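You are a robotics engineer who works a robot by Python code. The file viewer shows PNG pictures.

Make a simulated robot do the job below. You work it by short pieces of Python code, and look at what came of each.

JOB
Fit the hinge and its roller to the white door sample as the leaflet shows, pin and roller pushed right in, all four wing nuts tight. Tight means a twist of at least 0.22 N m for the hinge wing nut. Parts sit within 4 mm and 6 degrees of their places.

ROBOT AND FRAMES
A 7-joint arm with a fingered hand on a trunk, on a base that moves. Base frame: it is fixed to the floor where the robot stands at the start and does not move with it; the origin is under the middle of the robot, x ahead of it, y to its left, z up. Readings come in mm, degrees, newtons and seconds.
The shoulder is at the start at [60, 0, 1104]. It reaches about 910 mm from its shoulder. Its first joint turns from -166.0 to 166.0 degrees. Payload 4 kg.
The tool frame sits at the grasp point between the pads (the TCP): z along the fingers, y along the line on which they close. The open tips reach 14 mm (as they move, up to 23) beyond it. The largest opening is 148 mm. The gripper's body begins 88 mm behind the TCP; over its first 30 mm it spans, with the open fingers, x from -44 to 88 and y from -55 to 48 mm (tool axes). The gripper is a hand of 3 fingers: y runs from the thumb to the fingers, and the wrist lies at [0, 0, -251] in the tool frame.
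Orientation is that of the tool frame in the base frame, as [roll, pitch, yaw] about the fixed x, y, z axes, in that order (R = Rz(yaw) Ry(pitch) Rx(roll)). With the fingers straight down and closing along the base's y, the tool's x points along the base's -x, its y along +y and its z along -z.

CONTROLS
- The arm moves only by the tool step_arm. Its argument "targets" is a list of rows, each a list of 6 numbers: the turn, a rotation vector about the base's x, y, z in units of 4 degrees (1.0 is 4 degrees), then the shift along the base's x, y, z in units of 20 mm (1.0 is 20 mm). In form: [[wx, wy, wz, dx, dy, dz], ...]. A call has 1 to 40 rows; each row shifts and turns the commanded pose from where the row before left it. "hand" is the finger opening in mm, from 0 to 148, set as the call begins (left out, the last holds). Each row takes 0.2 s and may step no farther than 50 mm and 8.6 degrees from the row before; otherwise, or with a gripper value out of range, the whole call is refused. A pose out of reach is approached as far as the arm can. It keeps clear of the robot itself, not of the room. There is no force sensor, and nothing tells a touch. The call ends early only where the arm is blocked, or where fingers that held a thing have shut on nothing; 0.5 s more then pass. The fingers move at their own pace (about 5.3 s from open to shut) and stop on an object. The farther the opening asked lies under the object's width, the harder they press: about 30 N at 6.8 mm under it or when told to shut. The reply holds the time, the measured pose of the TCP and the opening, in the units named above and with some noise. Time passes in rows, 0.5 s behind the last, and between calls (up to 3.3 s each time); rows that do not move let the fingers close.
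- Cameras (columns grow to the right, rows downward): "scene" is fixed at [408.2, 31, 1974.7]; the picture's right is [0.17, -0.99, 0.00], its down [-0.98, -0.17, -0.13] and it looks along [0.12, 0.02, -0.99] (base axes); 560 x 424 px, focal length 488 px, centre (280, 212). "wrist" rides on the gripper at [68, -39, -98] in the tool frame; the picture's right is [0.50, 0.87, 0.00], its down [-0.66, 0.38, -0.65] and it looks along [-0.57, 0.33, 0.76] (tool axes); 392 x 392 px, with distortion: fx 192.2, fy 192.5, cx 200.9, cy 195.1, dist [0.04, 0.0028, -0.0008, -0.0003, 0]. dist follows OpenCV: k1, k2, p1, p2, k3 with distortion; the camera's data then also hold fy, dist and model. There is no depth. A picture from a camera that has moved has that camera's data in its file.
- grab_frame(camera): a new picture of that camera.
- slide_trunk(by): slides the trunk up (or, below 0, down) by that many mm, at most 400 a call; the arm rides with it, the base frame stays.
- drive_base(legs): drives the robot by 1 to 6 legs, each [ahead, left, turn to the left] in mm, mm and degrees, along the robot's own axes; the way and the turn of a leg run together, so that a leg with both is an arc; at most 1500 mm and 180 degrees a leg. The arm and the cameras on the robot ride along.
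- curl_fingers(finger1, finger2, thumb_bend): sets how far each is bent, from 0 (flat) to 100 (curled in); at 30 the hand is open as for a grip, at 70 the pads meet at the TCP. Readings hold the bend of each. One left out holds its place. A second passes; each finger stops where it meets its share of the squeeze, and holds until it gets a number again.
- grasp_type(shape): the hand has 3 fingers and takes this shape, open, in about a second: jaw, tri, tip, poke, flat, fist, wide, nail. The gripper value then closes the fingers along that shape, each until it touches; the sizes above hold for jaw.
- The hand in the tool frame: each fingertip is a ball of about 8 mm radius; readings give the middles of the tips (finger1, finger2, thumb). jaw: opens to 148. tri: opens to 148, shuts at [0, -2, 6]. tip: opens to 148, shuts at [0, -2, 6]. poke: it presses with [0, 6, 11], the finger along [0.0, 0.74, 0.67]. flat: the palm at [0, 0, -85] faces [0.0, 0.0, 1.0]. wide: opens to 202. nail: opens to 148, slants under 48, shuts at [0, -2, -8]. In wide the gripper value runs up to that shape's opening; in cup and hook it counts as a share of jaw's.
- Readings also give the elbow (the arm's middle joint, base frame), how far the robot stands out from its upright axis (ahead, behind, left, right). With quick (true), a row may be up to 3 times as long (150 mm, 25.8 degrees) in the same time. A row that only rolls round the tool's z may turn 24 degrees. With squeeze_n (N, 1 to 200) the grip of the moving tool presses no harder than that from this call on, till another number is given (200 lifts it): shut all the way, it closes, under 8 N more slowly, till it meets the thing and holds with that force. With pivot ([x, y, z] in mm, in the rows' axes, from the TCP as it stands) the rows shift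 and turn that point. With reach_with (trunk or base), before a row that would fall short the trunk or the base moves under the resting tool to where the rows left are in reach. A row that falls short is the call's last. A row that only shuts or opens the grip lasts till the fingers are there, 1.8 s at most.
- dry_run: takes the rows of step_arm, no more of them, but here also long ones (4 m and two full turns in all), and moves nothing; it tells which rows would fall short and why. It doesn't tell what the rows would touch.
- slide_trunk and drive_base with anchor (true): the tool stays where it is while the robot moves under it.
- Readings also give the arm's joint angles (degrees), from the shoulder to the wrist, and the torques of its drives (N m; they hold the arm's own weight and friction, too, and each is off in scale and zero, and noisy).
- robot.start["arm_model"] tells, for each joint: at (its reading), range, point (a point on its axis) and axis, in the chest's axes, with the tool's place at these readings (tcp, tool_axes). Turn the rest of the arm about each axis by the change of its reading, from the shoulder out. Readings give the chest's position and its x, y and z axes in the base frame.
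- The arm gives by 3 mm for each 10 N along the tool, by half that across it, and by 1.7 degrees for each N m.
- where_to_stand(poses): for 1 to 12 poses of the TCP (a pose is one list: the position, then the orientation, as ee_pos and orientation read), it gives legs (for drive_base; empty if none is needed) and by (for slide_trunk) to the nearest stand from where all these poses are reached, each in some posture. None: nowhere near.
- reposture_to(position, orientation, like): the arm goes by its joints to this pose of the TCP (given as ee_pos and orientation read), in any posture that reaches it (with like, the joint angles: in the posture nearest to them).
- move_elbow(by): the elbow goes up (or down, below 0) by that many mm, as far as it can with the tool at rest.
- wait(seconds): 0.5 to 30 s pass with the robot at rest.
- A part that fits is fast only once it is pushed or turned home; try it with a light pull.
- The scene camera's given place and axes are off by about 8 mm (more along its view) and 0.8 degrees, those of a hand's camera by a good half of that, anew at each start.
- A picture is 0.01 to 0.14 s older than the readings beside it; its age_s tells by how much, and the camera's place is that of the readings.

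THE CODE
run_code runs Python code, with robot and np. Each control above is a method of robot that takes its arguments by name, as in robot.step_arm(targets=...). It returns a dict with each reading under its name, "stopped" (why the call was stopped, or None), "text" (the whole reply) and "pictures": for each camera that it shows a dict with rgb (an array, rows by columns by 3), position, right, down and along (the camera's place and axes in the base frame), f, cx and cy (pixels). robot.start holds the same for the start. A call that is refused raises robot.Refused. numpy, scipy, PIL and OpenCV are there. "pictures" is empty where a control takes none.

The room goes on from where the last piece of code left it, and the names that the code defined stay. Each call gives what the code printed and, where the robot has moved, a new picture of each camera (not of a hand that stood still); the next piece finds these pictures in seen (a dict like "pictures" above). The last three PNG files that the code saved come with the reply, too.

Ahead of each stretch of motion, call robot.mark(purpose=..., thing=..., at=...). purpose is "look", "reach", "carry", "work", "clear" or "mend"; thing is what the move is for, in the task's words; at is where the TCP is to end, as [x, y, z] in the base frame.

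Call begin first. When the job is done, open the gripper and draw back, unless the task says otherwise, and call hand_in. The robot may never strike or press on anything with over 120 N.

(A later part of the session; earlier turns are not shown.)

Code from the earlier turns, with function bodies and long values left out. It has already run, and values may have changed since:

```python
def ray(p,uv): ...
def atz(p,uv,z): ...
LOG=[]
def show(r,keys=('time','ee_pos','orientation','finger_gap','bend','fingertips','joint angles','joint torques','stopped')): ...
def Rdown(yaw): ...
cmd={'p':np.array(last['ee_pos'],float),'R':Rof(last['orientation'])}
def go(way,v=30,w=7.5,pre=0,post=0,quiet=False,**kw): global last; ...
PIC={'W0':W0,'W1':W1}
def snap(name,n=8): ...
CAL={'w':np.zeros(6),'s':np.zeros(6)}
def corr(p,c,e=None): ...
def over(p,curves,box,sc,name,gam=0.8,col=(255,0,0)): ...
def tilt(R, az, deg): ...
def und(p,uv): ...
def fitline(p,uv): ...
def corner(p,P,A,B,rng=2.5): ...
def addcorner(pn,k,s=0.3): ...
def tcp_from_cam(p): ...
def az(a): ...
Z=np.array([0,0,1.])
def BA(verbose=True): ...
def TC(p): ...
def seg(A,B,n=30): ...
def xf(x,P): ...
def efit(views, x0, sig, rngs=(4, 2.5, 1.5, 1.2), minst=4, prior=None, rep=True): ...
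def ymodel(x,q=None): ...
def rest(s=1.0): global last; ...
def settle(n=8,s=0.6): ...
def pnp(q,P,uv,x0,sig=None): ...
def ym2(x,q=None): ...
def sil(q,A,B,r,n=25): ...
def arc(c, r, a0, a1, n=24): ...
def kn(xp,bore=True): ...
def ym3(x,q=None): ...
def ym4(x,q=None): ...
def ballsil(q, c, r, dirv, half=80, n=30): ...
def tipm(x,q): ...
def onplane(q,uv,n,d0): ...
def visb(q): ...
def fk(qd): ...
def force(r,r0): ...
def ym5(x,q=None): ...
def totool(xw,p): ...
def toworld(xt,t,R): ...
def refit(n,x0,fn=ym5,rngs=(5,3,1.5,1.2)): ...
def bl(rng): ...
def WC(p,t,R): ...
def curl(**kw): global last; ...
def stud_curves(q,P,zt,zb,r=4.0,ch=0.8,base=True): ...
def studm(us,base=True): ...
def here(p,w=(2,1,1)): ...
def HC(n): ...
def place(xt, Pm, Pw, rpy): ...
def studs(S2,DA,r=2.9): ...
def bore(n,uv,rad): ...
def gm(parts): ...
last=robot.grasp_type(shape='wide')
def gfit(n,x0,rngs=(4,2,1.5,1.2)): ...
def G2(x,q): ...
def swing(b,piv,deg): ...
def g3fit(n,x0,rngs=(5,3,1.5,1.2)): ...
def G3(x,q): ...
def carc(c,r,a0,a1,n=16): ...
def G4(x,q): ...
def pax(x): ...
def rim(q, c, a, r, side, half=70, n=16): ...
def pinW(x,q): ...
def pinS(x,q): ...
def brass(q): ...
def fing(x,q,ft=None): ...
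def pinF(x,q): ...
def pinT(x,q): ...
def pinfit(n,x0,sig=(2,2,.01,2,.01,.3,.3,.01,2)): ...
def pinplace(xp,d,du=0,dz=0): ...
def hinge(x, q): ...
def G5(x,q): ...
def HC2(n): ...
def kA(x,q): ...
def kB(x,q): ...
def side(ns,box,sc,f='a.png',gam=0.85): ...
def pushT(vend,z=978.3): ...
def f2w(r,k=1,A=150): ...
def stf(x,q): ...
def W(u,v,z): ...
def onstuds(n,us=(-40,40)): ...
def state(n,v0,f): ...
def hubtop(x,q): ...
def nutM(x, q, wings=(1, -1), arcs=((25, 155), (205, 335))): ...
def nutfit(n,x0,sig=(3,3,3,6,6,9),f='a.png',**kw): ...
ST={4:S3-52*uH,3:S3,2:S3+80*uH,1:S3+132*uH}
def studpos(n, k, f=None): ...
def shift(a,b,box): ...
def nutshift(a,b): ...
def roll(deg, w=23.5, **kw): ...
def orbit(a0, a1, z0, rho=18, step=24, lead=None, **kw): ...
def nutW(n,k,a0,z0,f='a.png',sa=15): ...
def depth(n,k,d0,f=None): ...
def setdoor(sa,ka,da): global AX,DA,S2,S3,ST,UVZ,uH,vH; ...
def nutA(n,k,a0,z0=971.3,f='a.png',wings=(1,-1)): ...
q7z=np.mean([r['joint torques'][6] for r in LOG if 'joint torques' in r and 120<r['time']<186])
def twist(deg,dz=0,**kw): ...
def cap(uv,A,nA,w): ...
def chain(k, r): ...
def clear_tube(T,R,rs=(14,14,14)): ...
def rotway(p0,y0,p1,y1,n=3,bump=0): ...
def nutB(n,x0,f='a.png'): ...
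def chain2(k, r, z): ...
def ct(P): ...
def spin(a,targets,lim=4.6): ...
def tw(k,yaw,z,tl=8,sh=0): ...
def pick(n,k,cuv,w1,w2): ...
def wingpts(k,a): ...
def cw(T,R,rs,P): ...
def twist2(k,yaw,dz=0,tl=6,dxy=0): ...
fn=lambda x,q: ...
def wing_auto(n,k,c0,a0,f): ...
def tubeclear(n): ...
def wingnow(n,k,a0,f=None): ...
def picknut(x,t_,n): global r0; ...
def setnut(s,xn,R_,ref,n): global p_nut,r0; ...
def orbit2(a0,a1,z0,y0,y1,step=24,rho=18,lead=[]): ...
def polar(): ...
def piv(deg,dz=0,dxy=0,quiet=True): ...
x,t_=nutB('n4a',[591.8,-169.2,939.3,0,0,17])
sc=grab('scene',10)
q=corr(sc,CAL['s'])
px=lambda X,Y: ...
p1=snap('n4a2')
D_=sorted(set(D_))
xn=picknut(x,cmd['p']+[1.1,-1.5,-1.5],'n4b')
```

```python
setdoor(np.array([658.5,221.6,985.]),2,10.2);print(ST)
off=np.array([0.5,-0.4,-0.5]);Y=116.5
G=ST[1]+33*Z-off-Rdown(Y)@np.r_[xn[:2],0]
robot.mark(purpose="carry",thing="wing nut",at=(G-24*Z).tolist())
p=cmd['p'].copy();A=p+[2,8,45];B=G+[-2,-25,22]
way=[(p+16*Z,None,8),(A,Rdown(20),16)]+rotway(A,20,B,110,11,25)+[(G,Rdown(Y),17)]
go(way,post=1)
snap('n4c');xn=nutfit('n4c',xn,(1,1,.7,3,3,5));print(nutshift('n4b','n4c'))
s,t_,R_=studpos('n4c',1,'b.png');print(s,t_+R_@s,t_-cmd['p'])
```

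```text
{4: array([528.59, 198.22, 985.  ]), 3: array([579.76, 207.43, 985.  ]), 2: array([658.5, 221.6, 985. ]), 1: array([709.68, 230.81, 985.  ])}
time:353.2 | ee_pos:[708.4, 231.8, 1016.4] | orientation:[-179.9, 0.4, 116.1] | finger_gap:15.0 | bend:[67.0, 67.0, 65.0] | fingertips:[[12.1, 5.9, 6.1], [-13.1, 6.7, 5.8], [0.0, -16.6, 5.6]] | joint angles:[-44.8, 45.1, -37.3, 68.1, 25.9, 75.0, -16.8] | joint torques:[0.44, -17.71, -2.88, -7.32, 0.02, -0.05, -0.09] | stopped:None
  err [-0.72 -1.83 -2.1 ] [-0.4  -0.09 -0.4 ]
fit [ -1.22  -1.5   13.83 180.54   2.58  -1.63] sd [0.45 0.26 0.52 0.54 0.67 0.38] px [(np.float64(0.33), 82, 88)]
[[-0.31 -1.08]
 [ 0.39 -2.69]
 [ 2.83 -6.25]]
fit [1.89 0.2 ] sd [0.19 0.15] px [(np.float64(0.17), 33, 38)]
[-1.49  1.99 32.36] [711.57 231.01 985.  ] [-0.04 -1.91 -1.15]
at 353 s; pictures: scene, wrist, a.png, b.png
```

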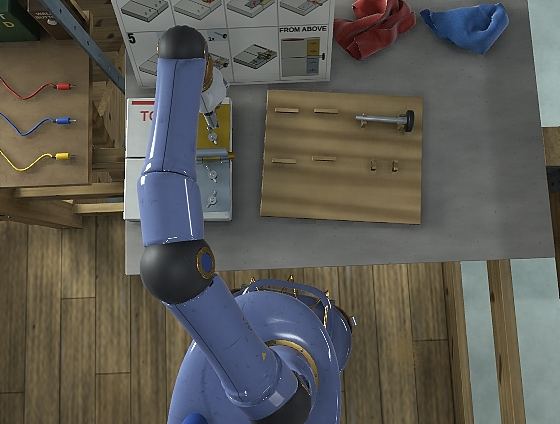

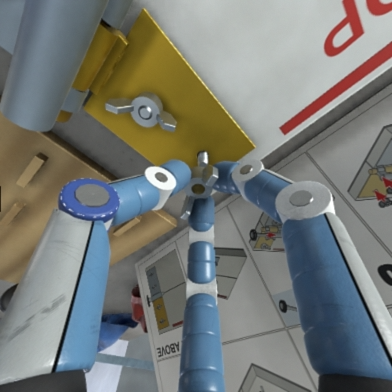

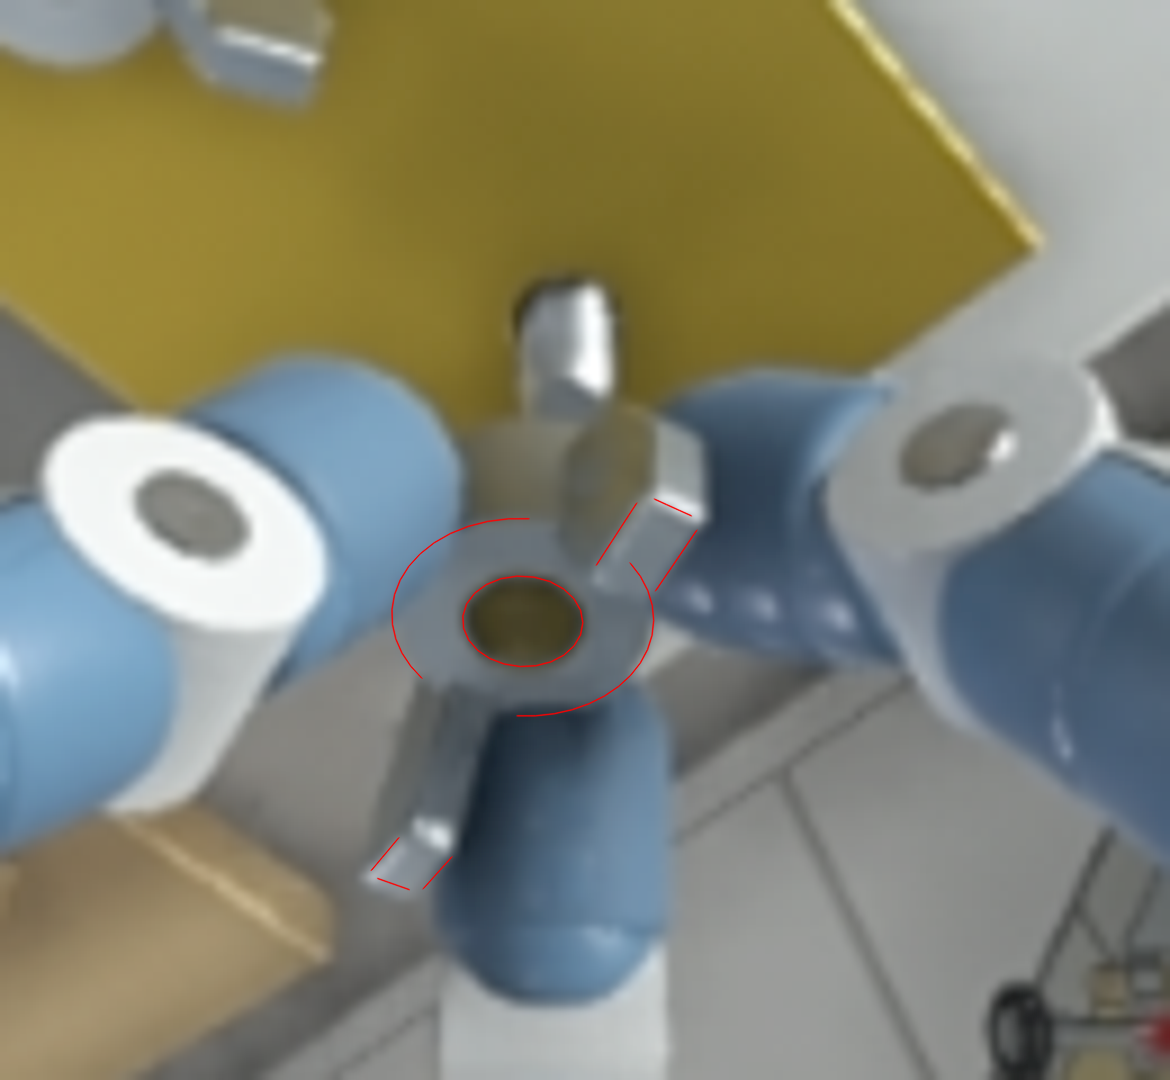

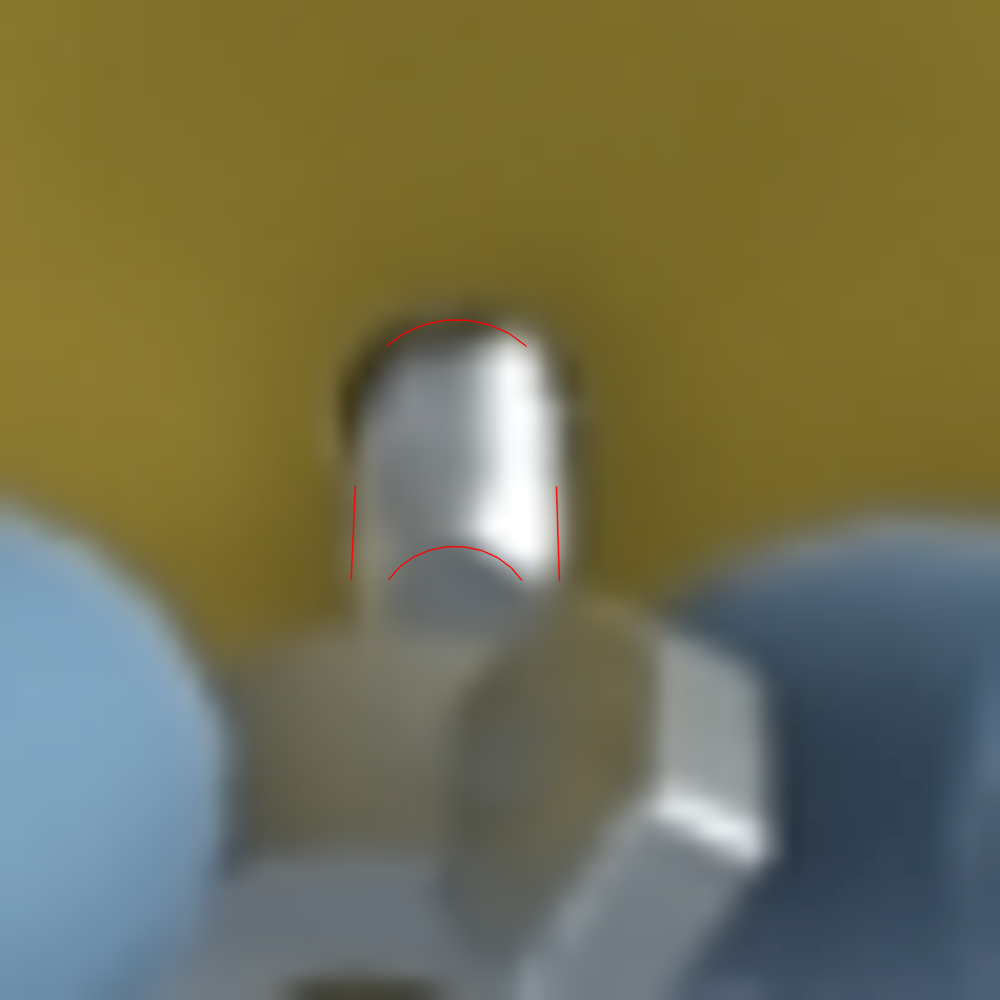

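```python
d=R_@(s-xn[:3]);S1=t_+R_@s
go([(cmd['p']+d+2.5*Z,None,8)]);snap('n4d')
t2,R2=here(PIC['n4d']);print(t2-cmd['p'],'nut-stud',t2+R2@xn[:3]-S1)
for n in ('n4c','n4d'): print(nutA(n,2,37,971.4,'b.png'))
q=HC('n4d');over(q,sil(q,S1-14*Z,S1-2*Z,4,10)+[rim(q,S1-15.5*Z,Z,4,1,45,8)],(170,140,240,215),14,'a.png');print(nutshift('n4c','n4d'))
```

```text
time:354.1 | ee_pos:[711.7, 233.5, 1001.3] | orientation:[-179.8, 0.4, 116.1] | finger_gap:15.0 | bend:[67.0, 67.0, 65.0] | fingertips:[[12.1, 5.9, 6.1], [-13.1, 6.7, 5.8], [0.0, -16.6, 5.6]] | joint angles:[-44.3, 46.6, -36.5, 68.3, 26.4, 73.3, -16.9] | joint torques:[0.41, -17.81, -2.99, -7.39, 0.0, -0.01, -0.09] | stopped:None
  err [-0.7  -1.28 -1.17] [-0.45  0.   -0.4 ]
[-0.19 -0.61 -1.31] nut-stud [-0.17  1.31  2.34]
fit [660.05 221.36  38.15] sd [0.06 0.06 0.23] px [(np.float64(0.22), 63, 64)]
[660.05 221.36  38.15]
fit [659.5  220.92  38.11] sd [0.06 0.05 0.21] px [(np.float64(0.28), 63, 64)]
[659.5  220.92  38.11]
[[ 0.08  0.01]
 [-0.09  0.11]
 [ 0.05  0.11]]
at 354 s; pictures: scene, wrist, b.png, a.png
```

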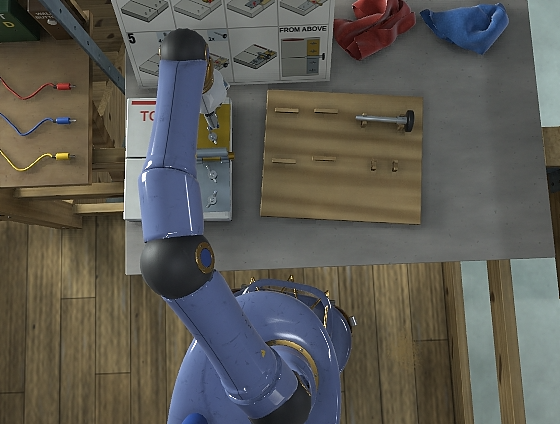

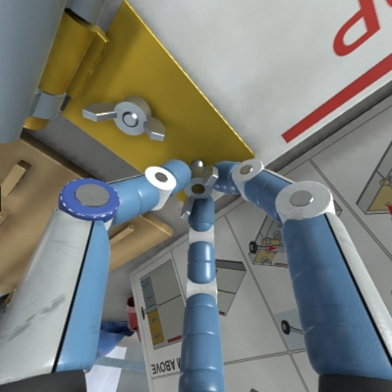

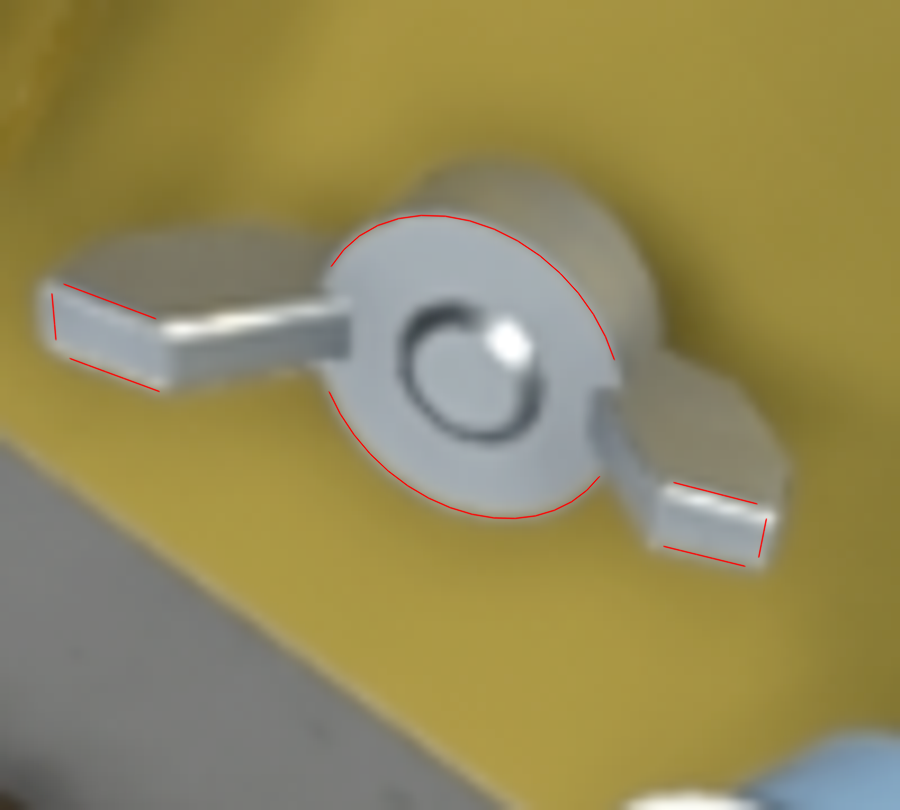

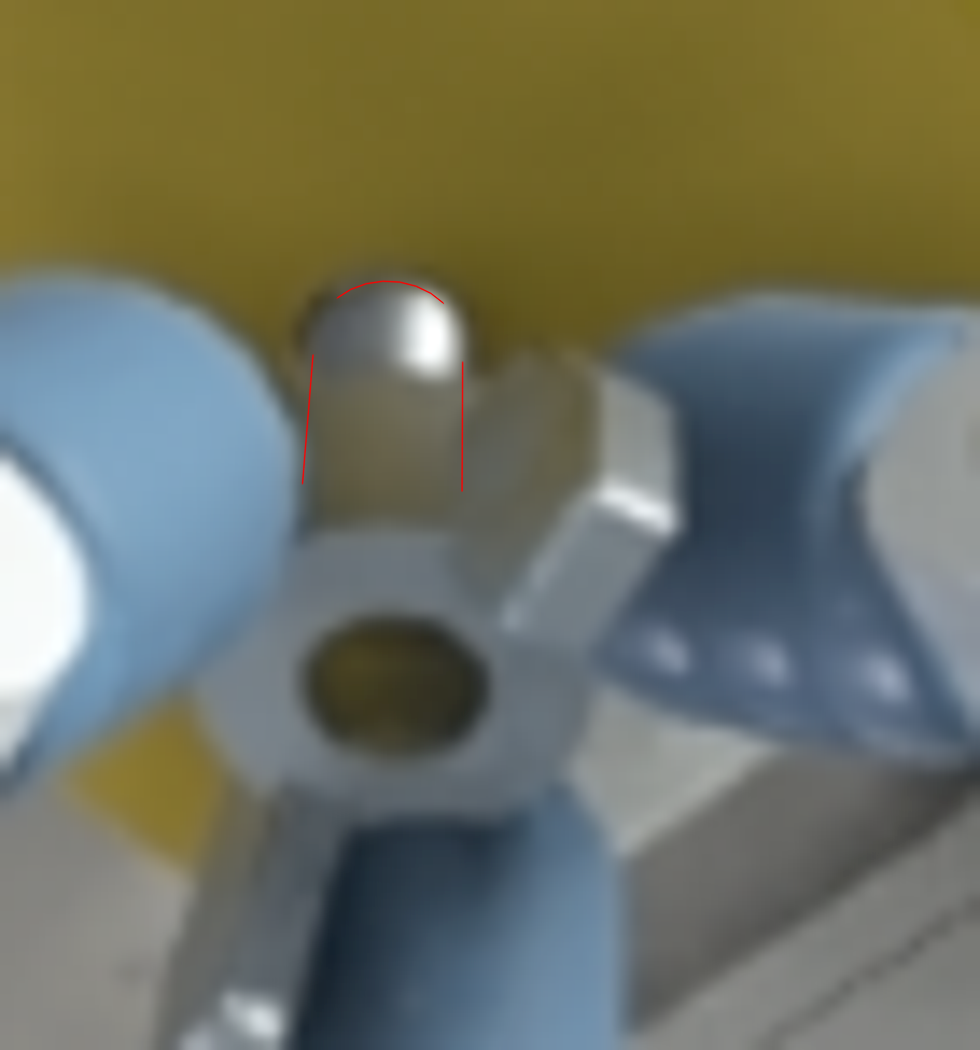

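```python
r0=last;P=cmd['p']+[-0.15,-1.5,0]
go([(P-0.5*Z,None,3),(P-7*Z,None,2.2)]);snap('n4e');print(force(last,r0),nutshift('n4d','n4e').ravel())
xe=nutfit('n4e',xn,(1,1,.7,3,3,5));t2,R2=here(PIC['n4e']);print(t2-cmd['p'],'nut-stud',t2+R2@xe[:3]-S1)
p_nut=cmd['p']+cmd['R']@np.r_[xe[:2],0]
```

```text
time:355.3 | ee_pos:[711.9, 231.9, 992.5] | orientation:[-179.9, 0.4, 116.1] | finger_gap:15.6 | bend:[67.0, 67.0, 65.0] | fingertips:[[12.4, 6.6, 6.2], [-13.1, 6.7, 5.8], [0.1, -15.8, 5.8]] | joint angles:[-44.3, 46.8, -36.3, 69.3, 26.6, 72.1, -17.3] | joint torques:[0.62, -17.48, -2.76, -7.84, -0.03, -0.01, -0.1] | stopped:None
  err [-0.35 -1.38 -2.97] [-0.4  -0.09 -0.4 ]
[-0.   0.1 -0.1] [0.01 0.33 0.24 0.57 0.43 0.57]
fit [ -1.06  -1.32  13.61 180.93   3.25  -1.84] sd [0.41 0.24 0.48 0.53 0.51 0.35] px [(np.float64(0.24), 83, 88)]
[ 0.93 -1.66 -1.85] nut-stud [ 0.91 -1.01 -4.98]
at 355 s; pictures: scene, wrist, a.png
```

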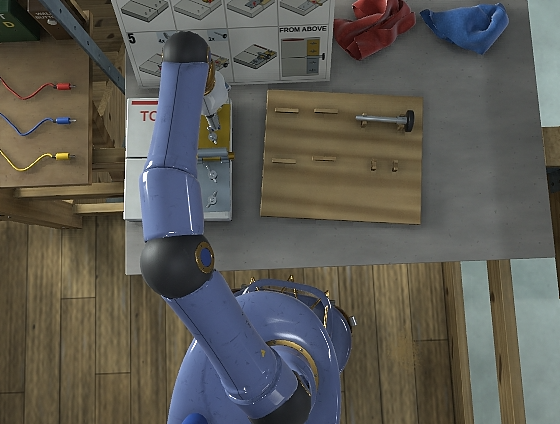

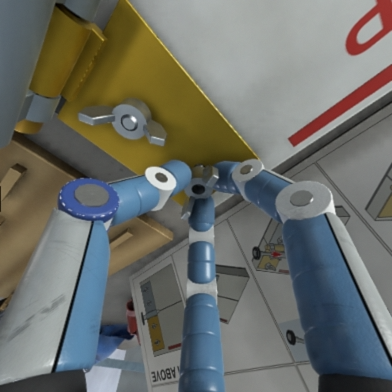

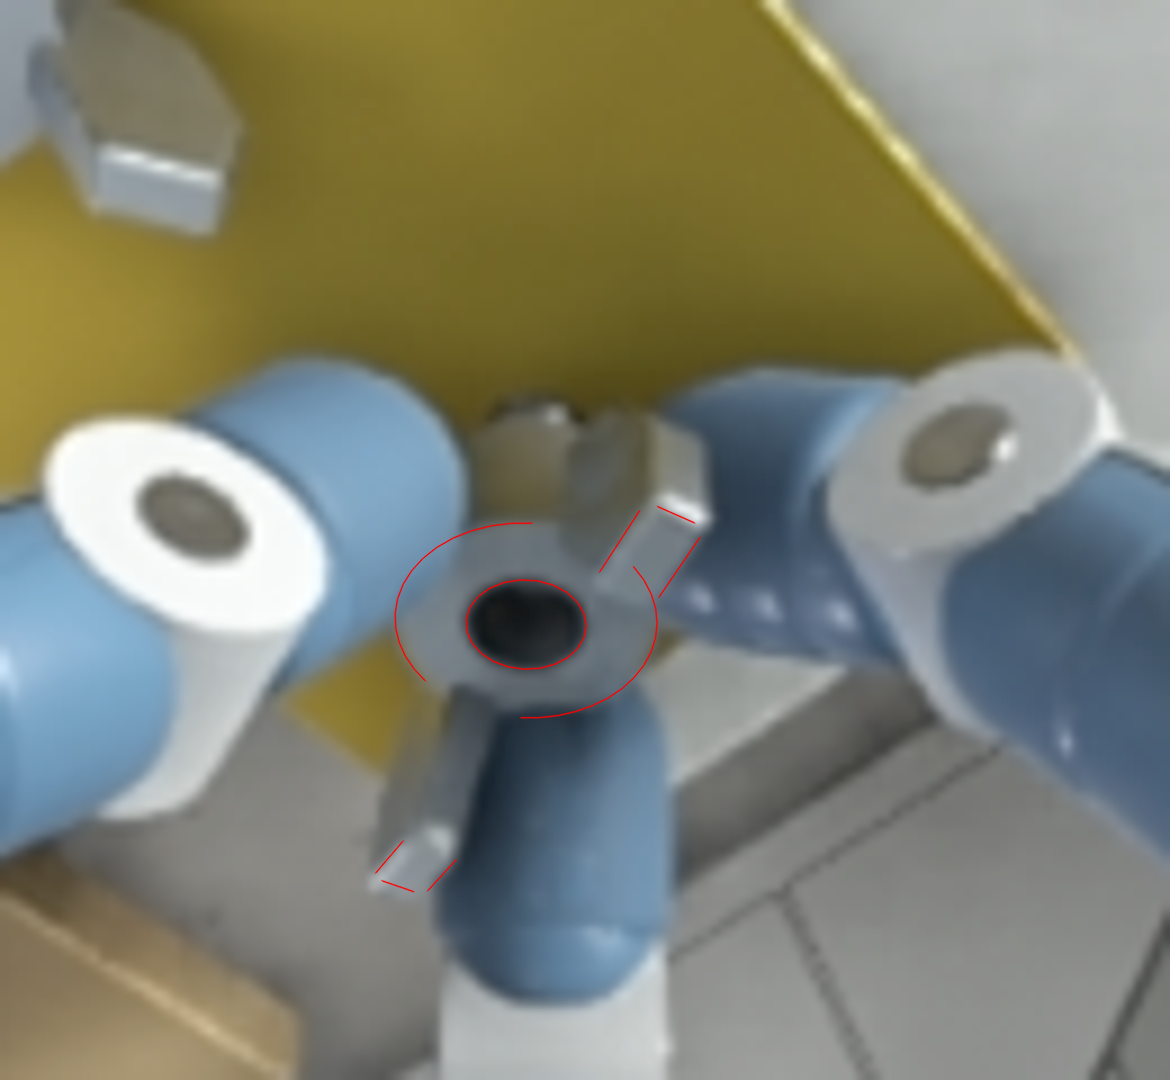

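```python
th=np.array([0,-22.5,5.]);Y=175
p_nut=np.r_[S1[:2]-[0.2,-1.2],0];ST[1]=S1.copy()
A0=np.r_[p_nut[:2],1019.]+18*az(35)-(Rdown(Y)@th)*[1,1,0]
robot.mark(purpose="work",thing="wing nut",at=(A0-22*Z).tolist())
p=cmd['p'].copy()
go([(p+10*Z,None,5),(p+22*Z,None,12)]+rotway(p+22*Z,116.5,A0,Y,7,3),pre=2,hand=26,squeeze_n=45)
curl(finger1=50,finger2=50)
snap('n4f');PIC['n4f']['r']['cmd']=(cmd['p'].copy(),cmd['R']);x=nutA('n4f',1,118,977,'a.png');print(x,depth('n4f',1,4,'b.png'));t_,R_=here(PIC['n4f']);print(t_-cmd['p'])
```

```text
time:358.9 | ee_pos:[729.4, 260.3, 1017.9] | orientation:[-179.9, 0.0, 174.6] | finger_gap:26.7 | bend:[63.0, 63.0, 63.0] | fingertips:[[18.1, 10.9, 6.0], [-17.9, 9.8, 6.2], [-0.4, -21.1, 5.7]] | joint angles:[-37.6, 49.2, -24.5, 55.6, 18.5, 78.6, -67.5] | joint torques:[0.55, -18.56, -1.65, -7.85, -0.09, 0.08, -0.12] | stopped:None
  err [ 1.33 -4.65 -1.1 ] [-0.1   0.01 -0.4 ]
time:359.8 | ee_pos:[729.1, 260.5, 1017.9] | orientation:[-179.9, 0.0, 174.4] | finger_gap:42.8 | bend:[50.0, 50.0, 63.0] | fingertips:[[38.8, 22.3, 5.1], [-39.0, 22.0, 5.7], [-0.4, -21.1, 5.7]] | joint angles:[-37.6, 49.1, -24.5, 55.7, 18.6, 78.5, -67.3] | joint torques:[0.33, -18.66, -1.94, -7.66, -0.03, 0.02, -0.03] | stopped:None
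fit [710.73 231.02 116.55] sd [0.05 0.07 0.27] px [(np.float64(0.28), 62, 64)]
[710.73 231.02 116.55] 3.2
[ 0.83 -2.71 -1.33]
at 360 s; pictures: scene, wrist, a.png, b.png
```

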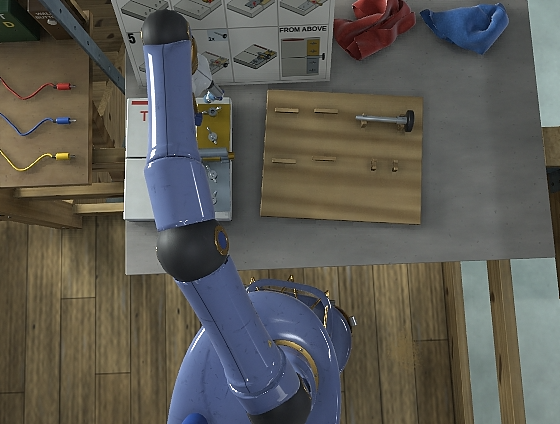

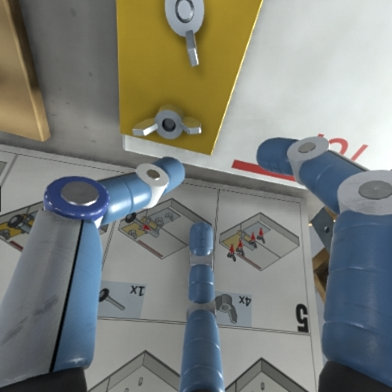

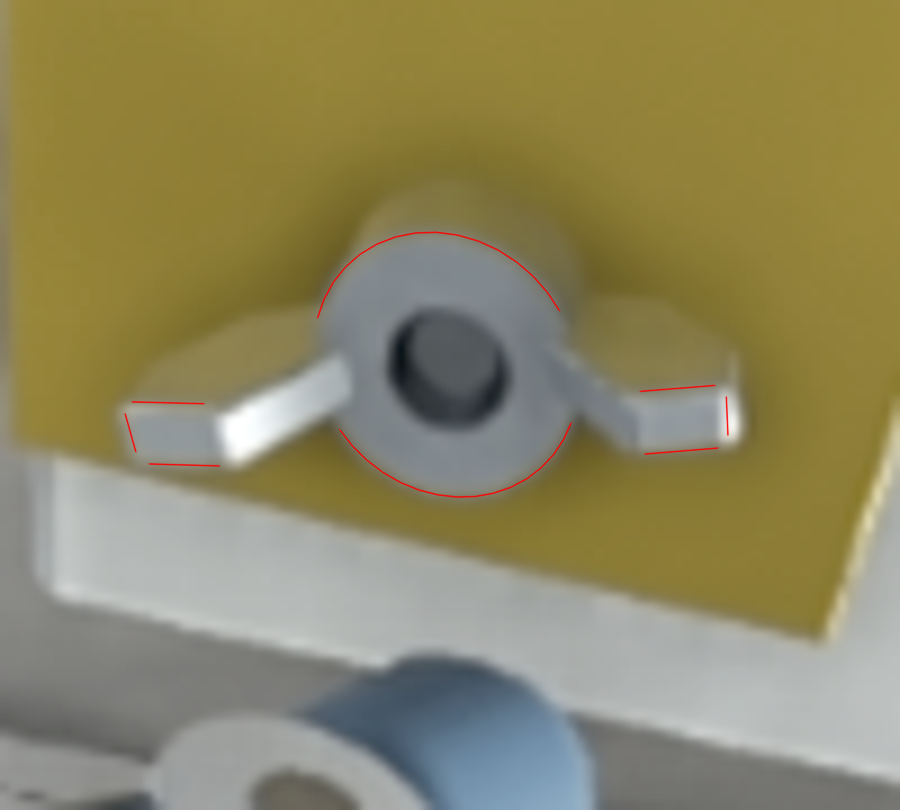

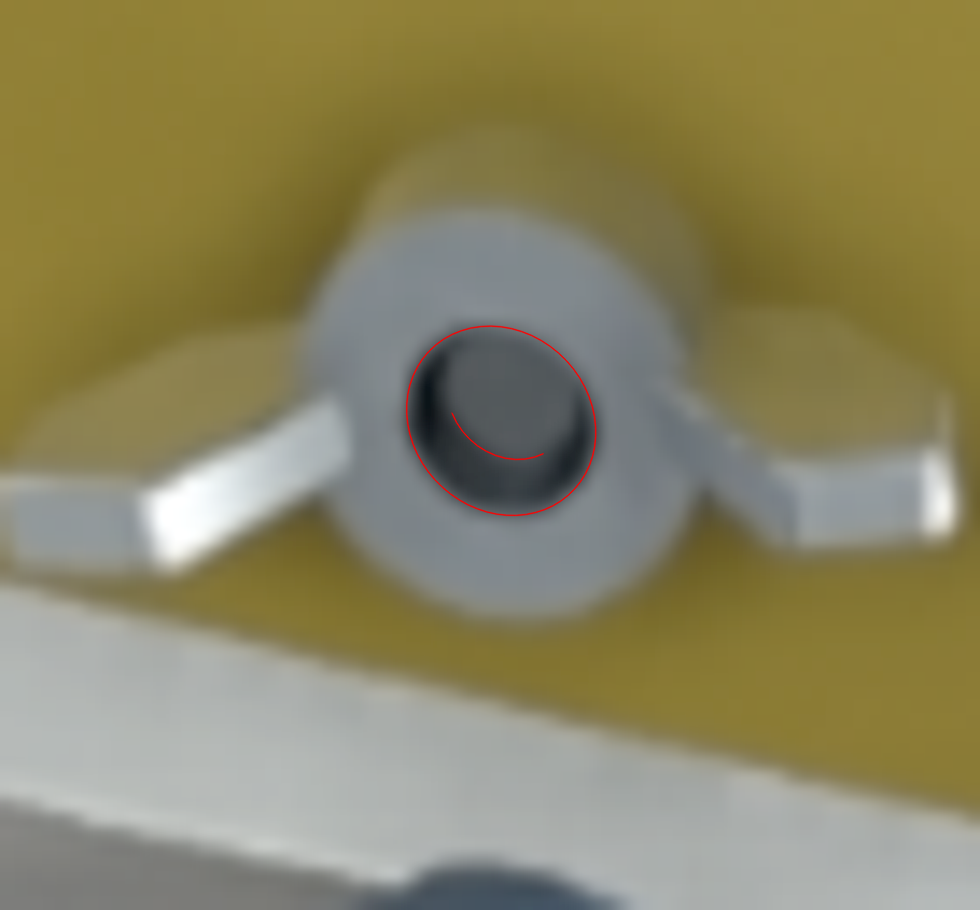

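```python
p_nut=np.array([711.2,231.9,0]);r0=last
A1=np.r_[p_nut[:2],999.]+18*az(35)-(Rdown(175)@th)*[1,1,0]
orbit2(35,-620,999.,175,175,lead=[(A1,None,8)])
snap('n4g');show(last);print(np.array(last['ee_pos'])-cmd['p']);x=nutA('n4g',1,70,975,'a.png');print(x,depth('n4g',1,2,'b.png'))
```

```text
-620 [-2.5 -0.5  0.4] [0.6, -21.8, 6.0] None
time:366.3 | ee_pos:[709.0, 268.9, 992.8] | orientation:[-179.9, 0.0, 174.4] | finger_gap:44.2 | bend:[50.0, 50.0, 63.0] | fingertips:[[38.8, 22.3, 5.1], [-39.0, 22.0, 5.7], [0.6, -21.8, 6.0]] | joint angles:[-41.2, 47.2, -25.5, 64.3, 19.3, 72.5, -67.3] | joint torques:[0.75, -18.74, -2.38, -8.14, -0.1, -0.62, -0.14] | stopped:None
[-1.04 -3.14 -3.93]
fit [711.91 231.25  71.68] sd [0.07 0.09 0.33] px [(np.float64(0.37), 50, 64)]
[711.91 231.25  71.68] 1.97
at 366 s; pictures: scene, wrist, a.png, b.png
```

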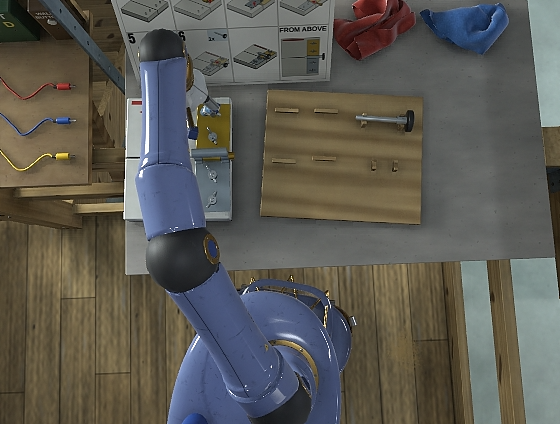

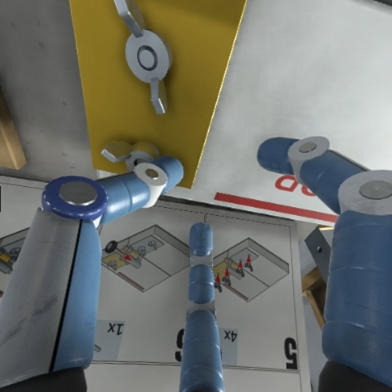

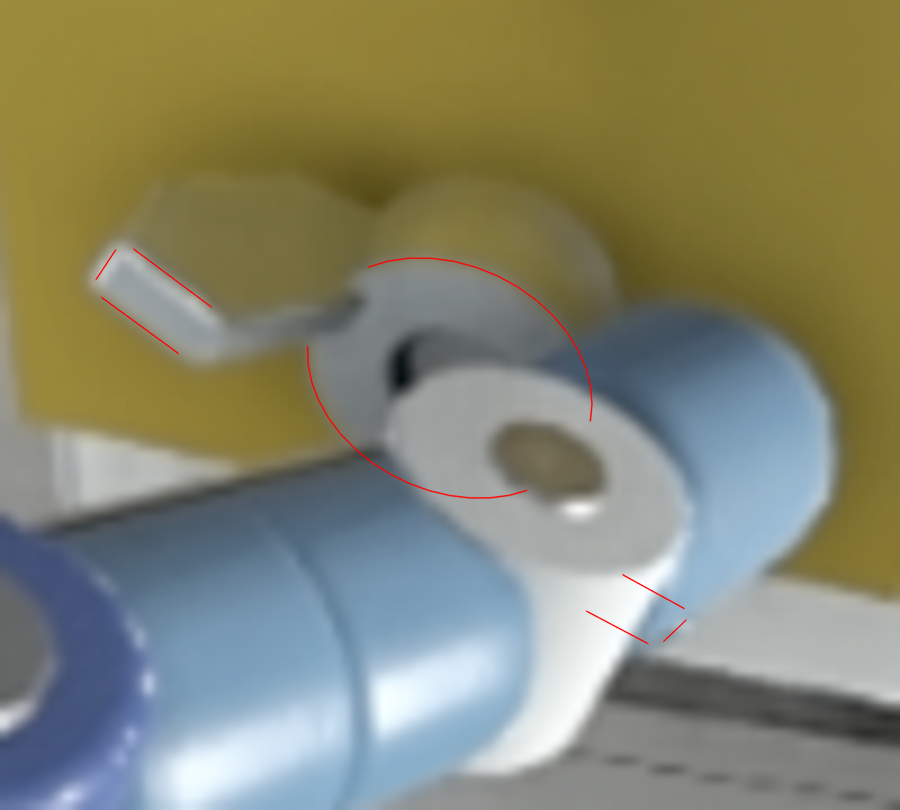

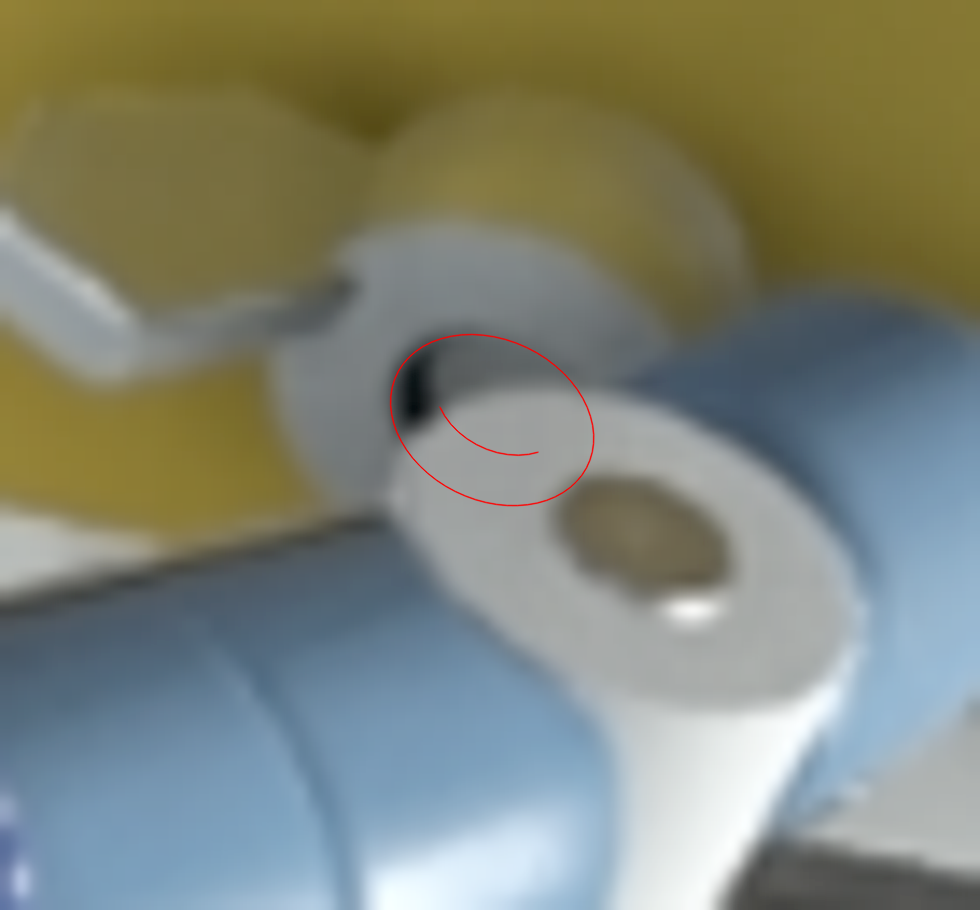

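```python
orbit2(-620,-1490,cmd['p'][2]+1.0,175,175)
snap('n4h');show(last);print(np.array(last['ee_pos'])-cmd['p']);x=nutA('n4h',1,105,971.6,'a.png');print(x,depth('n4h',1,0,'b.png'))
t_,R_=here(PIC['n4h'],(2,1,0));print(t_,t_-cmd['p']);polar()
```

```text
-1490 [1.1 1.2 0.9] [0.4, -19.1, 5.4] None
time:374.1 | ee_pos:[725.5, 237.7, 991.3] | orientation:[-179.9, 0.1, 174.5] | finger_gap:41.7 | bend:[50.0, 50.0, 63.0] | fingertips:[[38.8, 22.3, 5.1], [-39.0, 22.0, 5.7], [0.4, -19.1, 5.4]] | joint angles:[-37.1, 46.9, -24.2, 64.6, 18.3, 71.8, -70.5] | joint torques:[0.63, -17.58, -2.29, -7.16, -0.25, 0.37, -0.05] | stopped:None
[ 0.77 -2.83 -3.4 ]
fit [711.7  231.54 101.61] sd [0.07 0.1  0.34] px [(np.float64(0.39), 58, 64)]
[711.7  231.54 101.61] -0.2
[725.41 237.49 990.9 ] [ 0.68 -3.03 -3.8 ]
0 39.1 125.6 985.7
1 59.7 23.8 985.3
2 17.4 -48.6 985.5
at 375 s; pictures: scene, wrist, a.png, b.png
```

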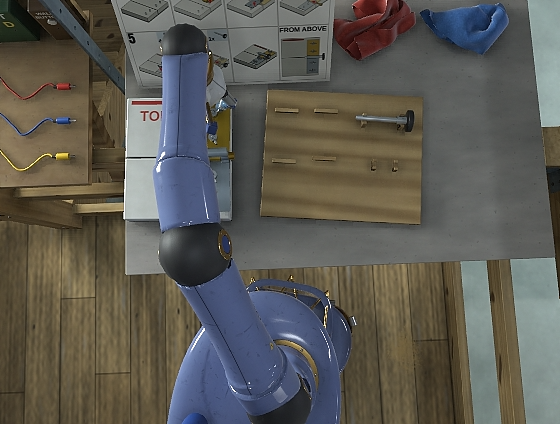

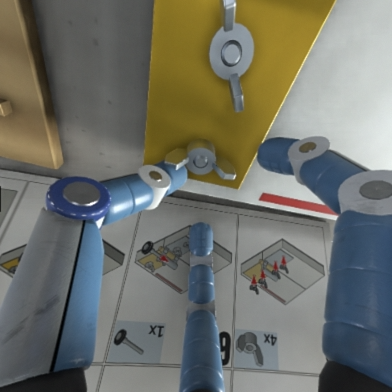

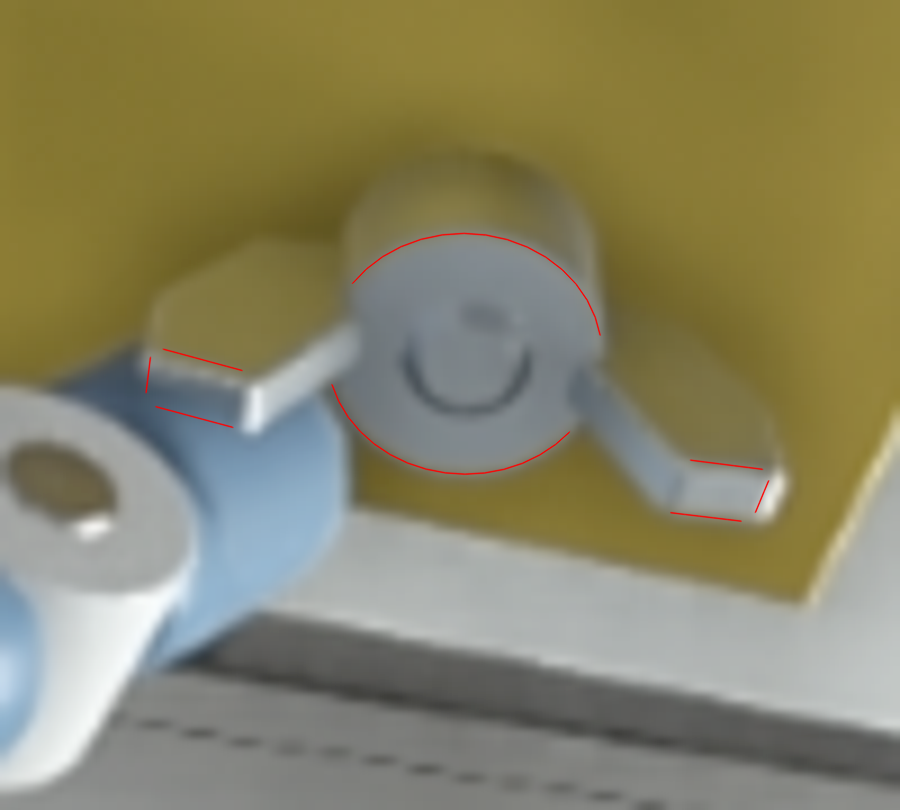

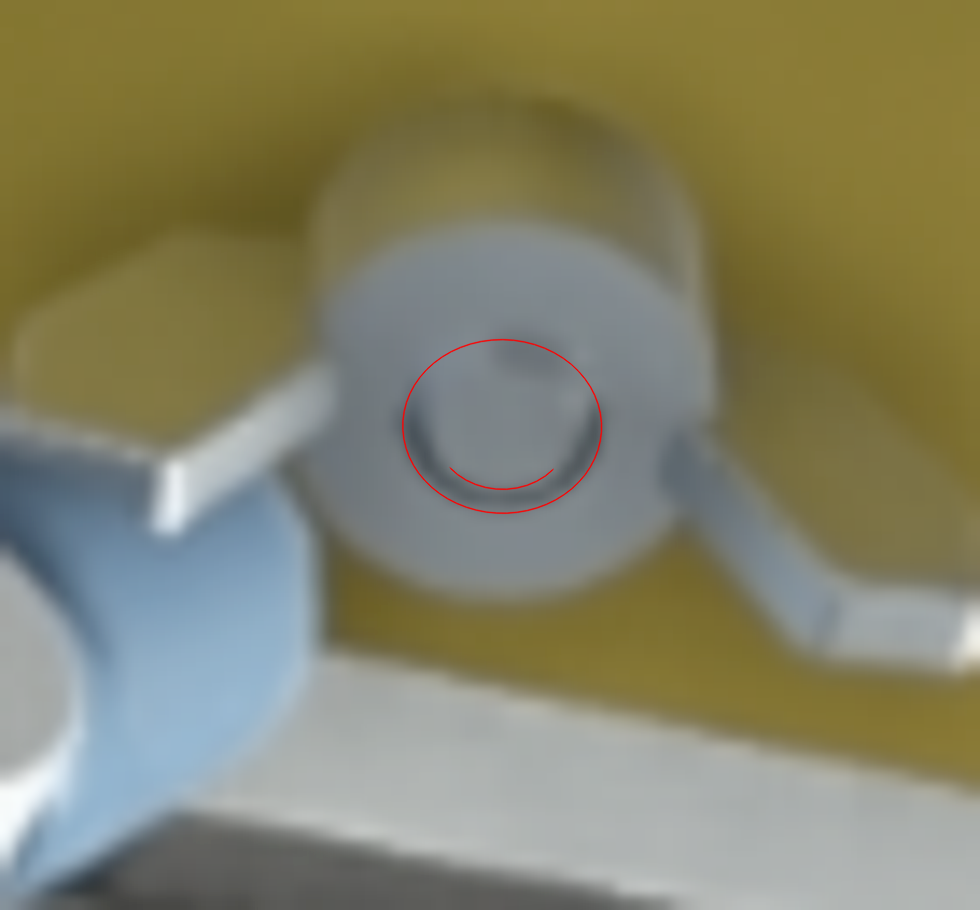

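```python
S=np.array([711.6,231.3,0]);off=np.array([0.8,-2.8,-3.5])
go([(cmd['p']+[-8.6,-3.0,-3.0],None,4.5)],quiet=True);print(force(last,r0),np.array(last['ee_pos'])-cmd['p'],last['ee_pos'],last['fingertips'][2],last['joint torques'][6]-q7z)
snap('n4i');x=nutA('n4i',1,84,971.4,'a.png');t_,R_=here(PIC['n4i'],(2,1,0));print(t_,t_-cmd['p']);polar()
if 986<t_[2]<989.3:
    curl(finger1=70,thumb_bend=65.6);print(force(last,r0))
    snap('n4j');PIC['n4j']['r']['cmd']=(cmd['p'].copy(),cmd['R']);x=nutA('n4j',1,82,971.4,'a.png')
    t_,R_=here(PIC['n4j'],(2,1,0));print(t_,t_-cmd['p']);polar()
```

```text
[3.7 0.3 3.3] [ 2.17 -3.13 -2.8 ] [718.3, 234.4, 988.9] [0.4, -19.1, 5.4] 0.06156862745098039
fit [711.86 231.12  81.35] sd [0.06 0.1  0.31] px [(np.float64(0.33), 57, 64)]
[719.26 234.42 988.26] [ 3.13 -3.11 -3.44]
0 41.2 134.9 983.0
1 52.9 24.0 982.7
2 16.5 -71.6 982.9
time:380.3 | ee_pos:[717.8, 236.3, 987.5] | orientation:[180.0, 0.1, 174.7] | finger_gap:15.7 | bend:[65.0, 50.0, 61.0] | fingertips:[[14.2, 6.8, 7.9], [-39.0, 22.0, 5.7], [0.0, -19.3, 3.1]] | joint angles:[-37.8, 45.5, -24.2, 67.8, 18.1, 70.1, -70.8] | joint torques:[0.54, -18.1, -2.18, -6.87, -0.18, 0.64, 0.02] | stopped:None
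[2.2 1.3 0.1]
fit [712.5  230.8   79.55] sd [0.06 0.11 0.29] px [(np.float64(0.35), 53, 64)]
[718.43 236.25 986.92] [ 2.3  -1.28 -4.78]
0 15.5 119.3 979.0
1 52.5 27.0 981.3
2 14.4 -73.2 983.8
at 380 s; pictures: scene, wrist, a.png
```

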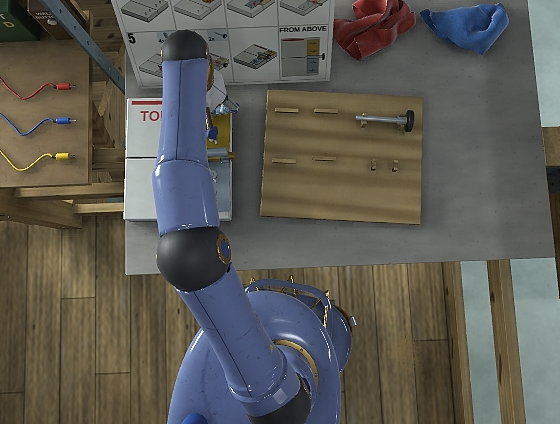

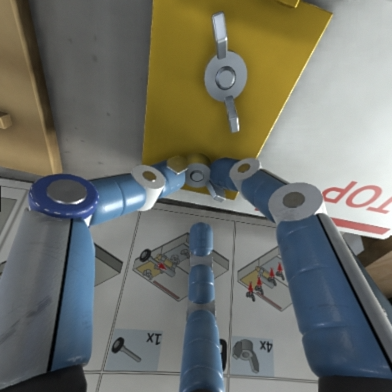

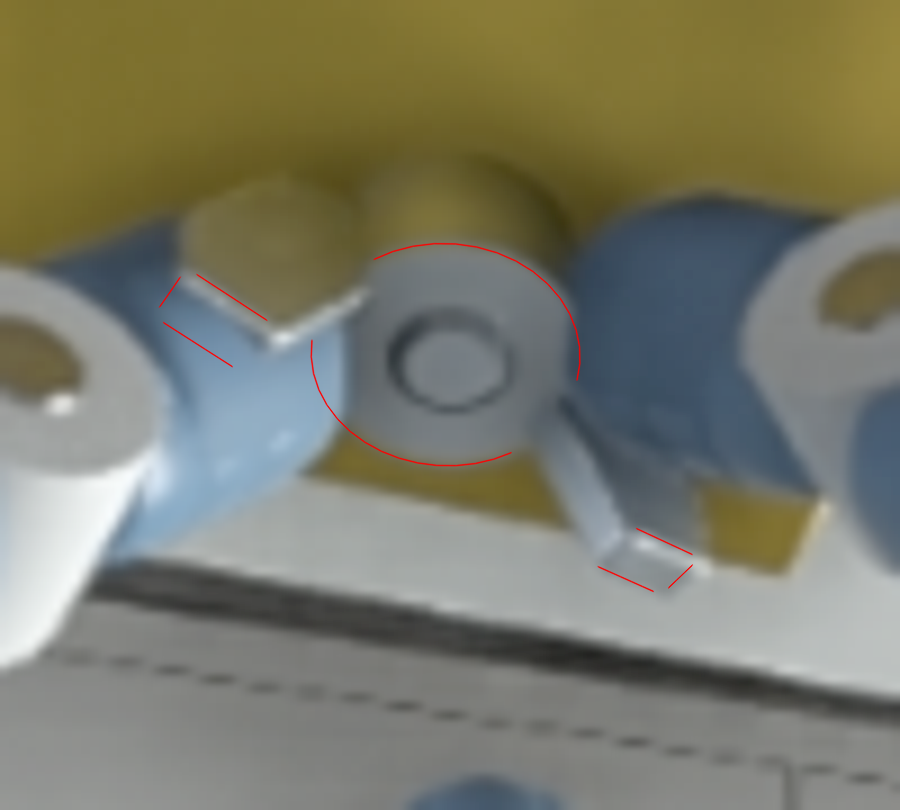

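```python
off=np.array([1.2,-2.0,-3.5]);S=np.array([712.,231.1,0])
for dg,dz in ((13,1.5),(10,1.2),(8,0.5)):
    tq=piv(dg,dz)
    if tq>0.45 or np.linalg.norm(force(last,r0)[:2])>9: break
snap('n4k');x=nutA('n4k',1,60,971.4,'a.png');t_,R_=here(PIC['n4k'],(2,1,0));print(t_,t_-cmd['p']);polar()
```

```text
yaw 162.2 torque 0.082 [ 1.4 -1.1  2.3] [[12.7, 8.2, 8.9], [-39.0, 22.0, 5.7], [0.3, -18.5, 5.4]] [ 1.41 -2.41 -3.9 ] None
yaw 152.2 torque 0.262 [ 3.8 -1.7 -1.5] [[15.4, 7.2, 10.3], [-39.0, 22.0, 5.7], [-0.1, -17.7, 6.0]] [ 1.76 -2.49 -3.6 ] None
yaw 144.3 torque 0.252 [ 3.7 -2.9 -2.2] [[16.2, 7.3, 9.6], [-39.0, 22.0, 5.7], [-0.1, -17.7, 6.0]] [ 2.15 -3.75 -4.1 ] None
fit [711.63 231.08  57.29] sd [0.08 0.15 0.34] px [(np.float64(0.46), 50, 64)]
[720.07 230.59 990.83] [ 2.42 -3.56 -4.08]
0 14.9 91.7 981.2
1 53.2 -5.8 985.3
2 15.0 -96.8 984.8
at 383 s; pictures: scene, wrist, a.png
```

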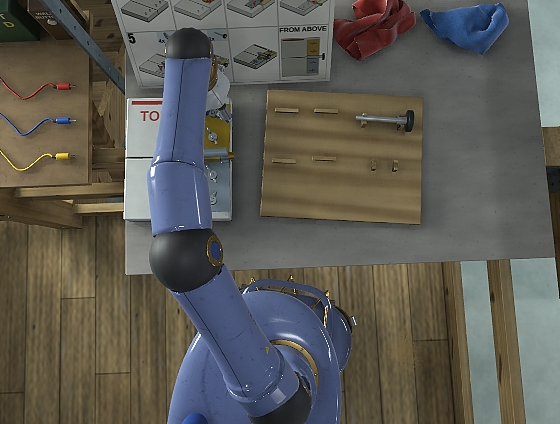

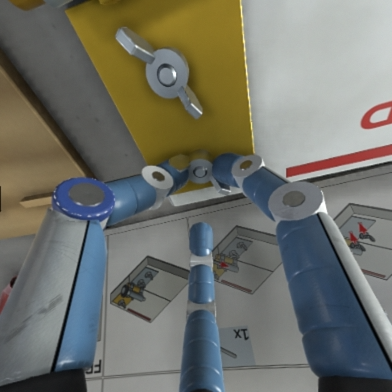

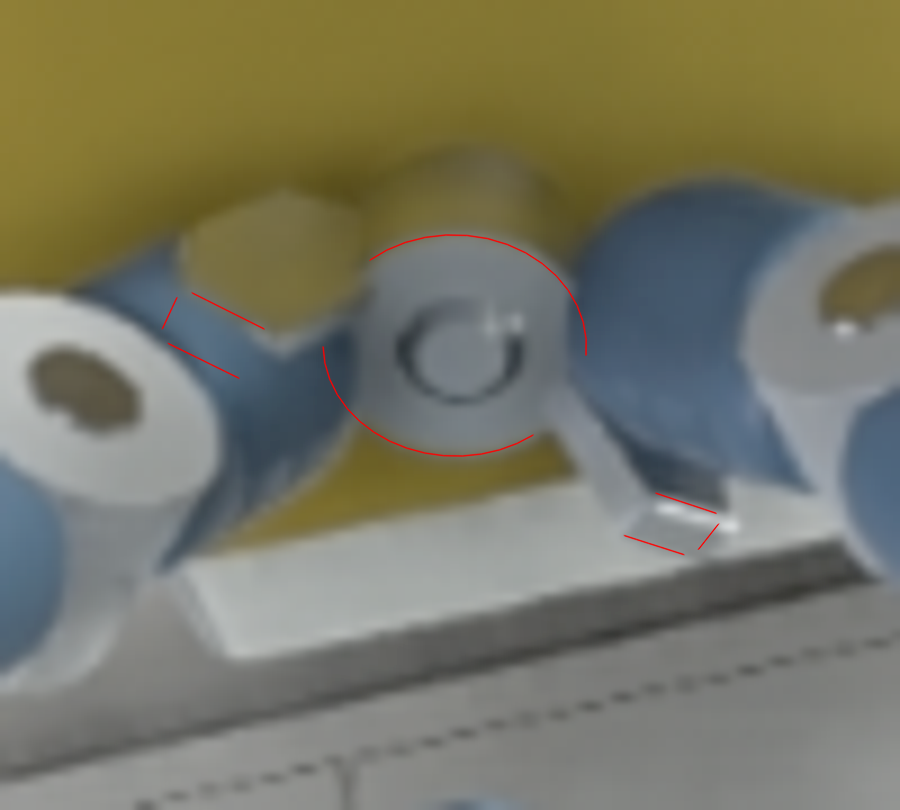

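```python
for dg,dz in ((8,0),(6,0)):
    tq=piv(dg,dz)
    if tq>0.40 or np.linalg.norm(force(last,r0)[:2])>9: break
snap('n4l');x=nutA('n4l',1,50,971.4,'a.png');t_,R_=here(PIC['n4l'],(2,1,0));print(t_,t_-cmd['p']);polar()
```

```text
yaw 136.1 torque 0.342 [ 3.7 -4.6 -2.9] [[17.6, 5.8, 10.6], [-39.0, 22.0, 5.7], [-0.1, -17.7, 6.0]] [ 3.17 -3.78 -3.7 ] None
yaw 130.3 torque 0.372 [ 5.  -5.   0.3] [[17.6, 5.8, 10.6], [-39.0, 22.0, 5.7], [0.7, -17.3, 6.7]] [ 2.5  -4.46 -4.5 ] None
fit [711.37 231.68  48.46] sd [0.08 0.11 0.39] px [(np.float64(0.38), 50, 64)]
[721.02 227.69 990.07] [ 3.32 -4.77 -4.84]
0 13.5 78.5 979.5
1 55.2 -20.6 984.5
2 15.2 -105.1 983.3
at 384 s; pictures: scene, wrist, a.png
```

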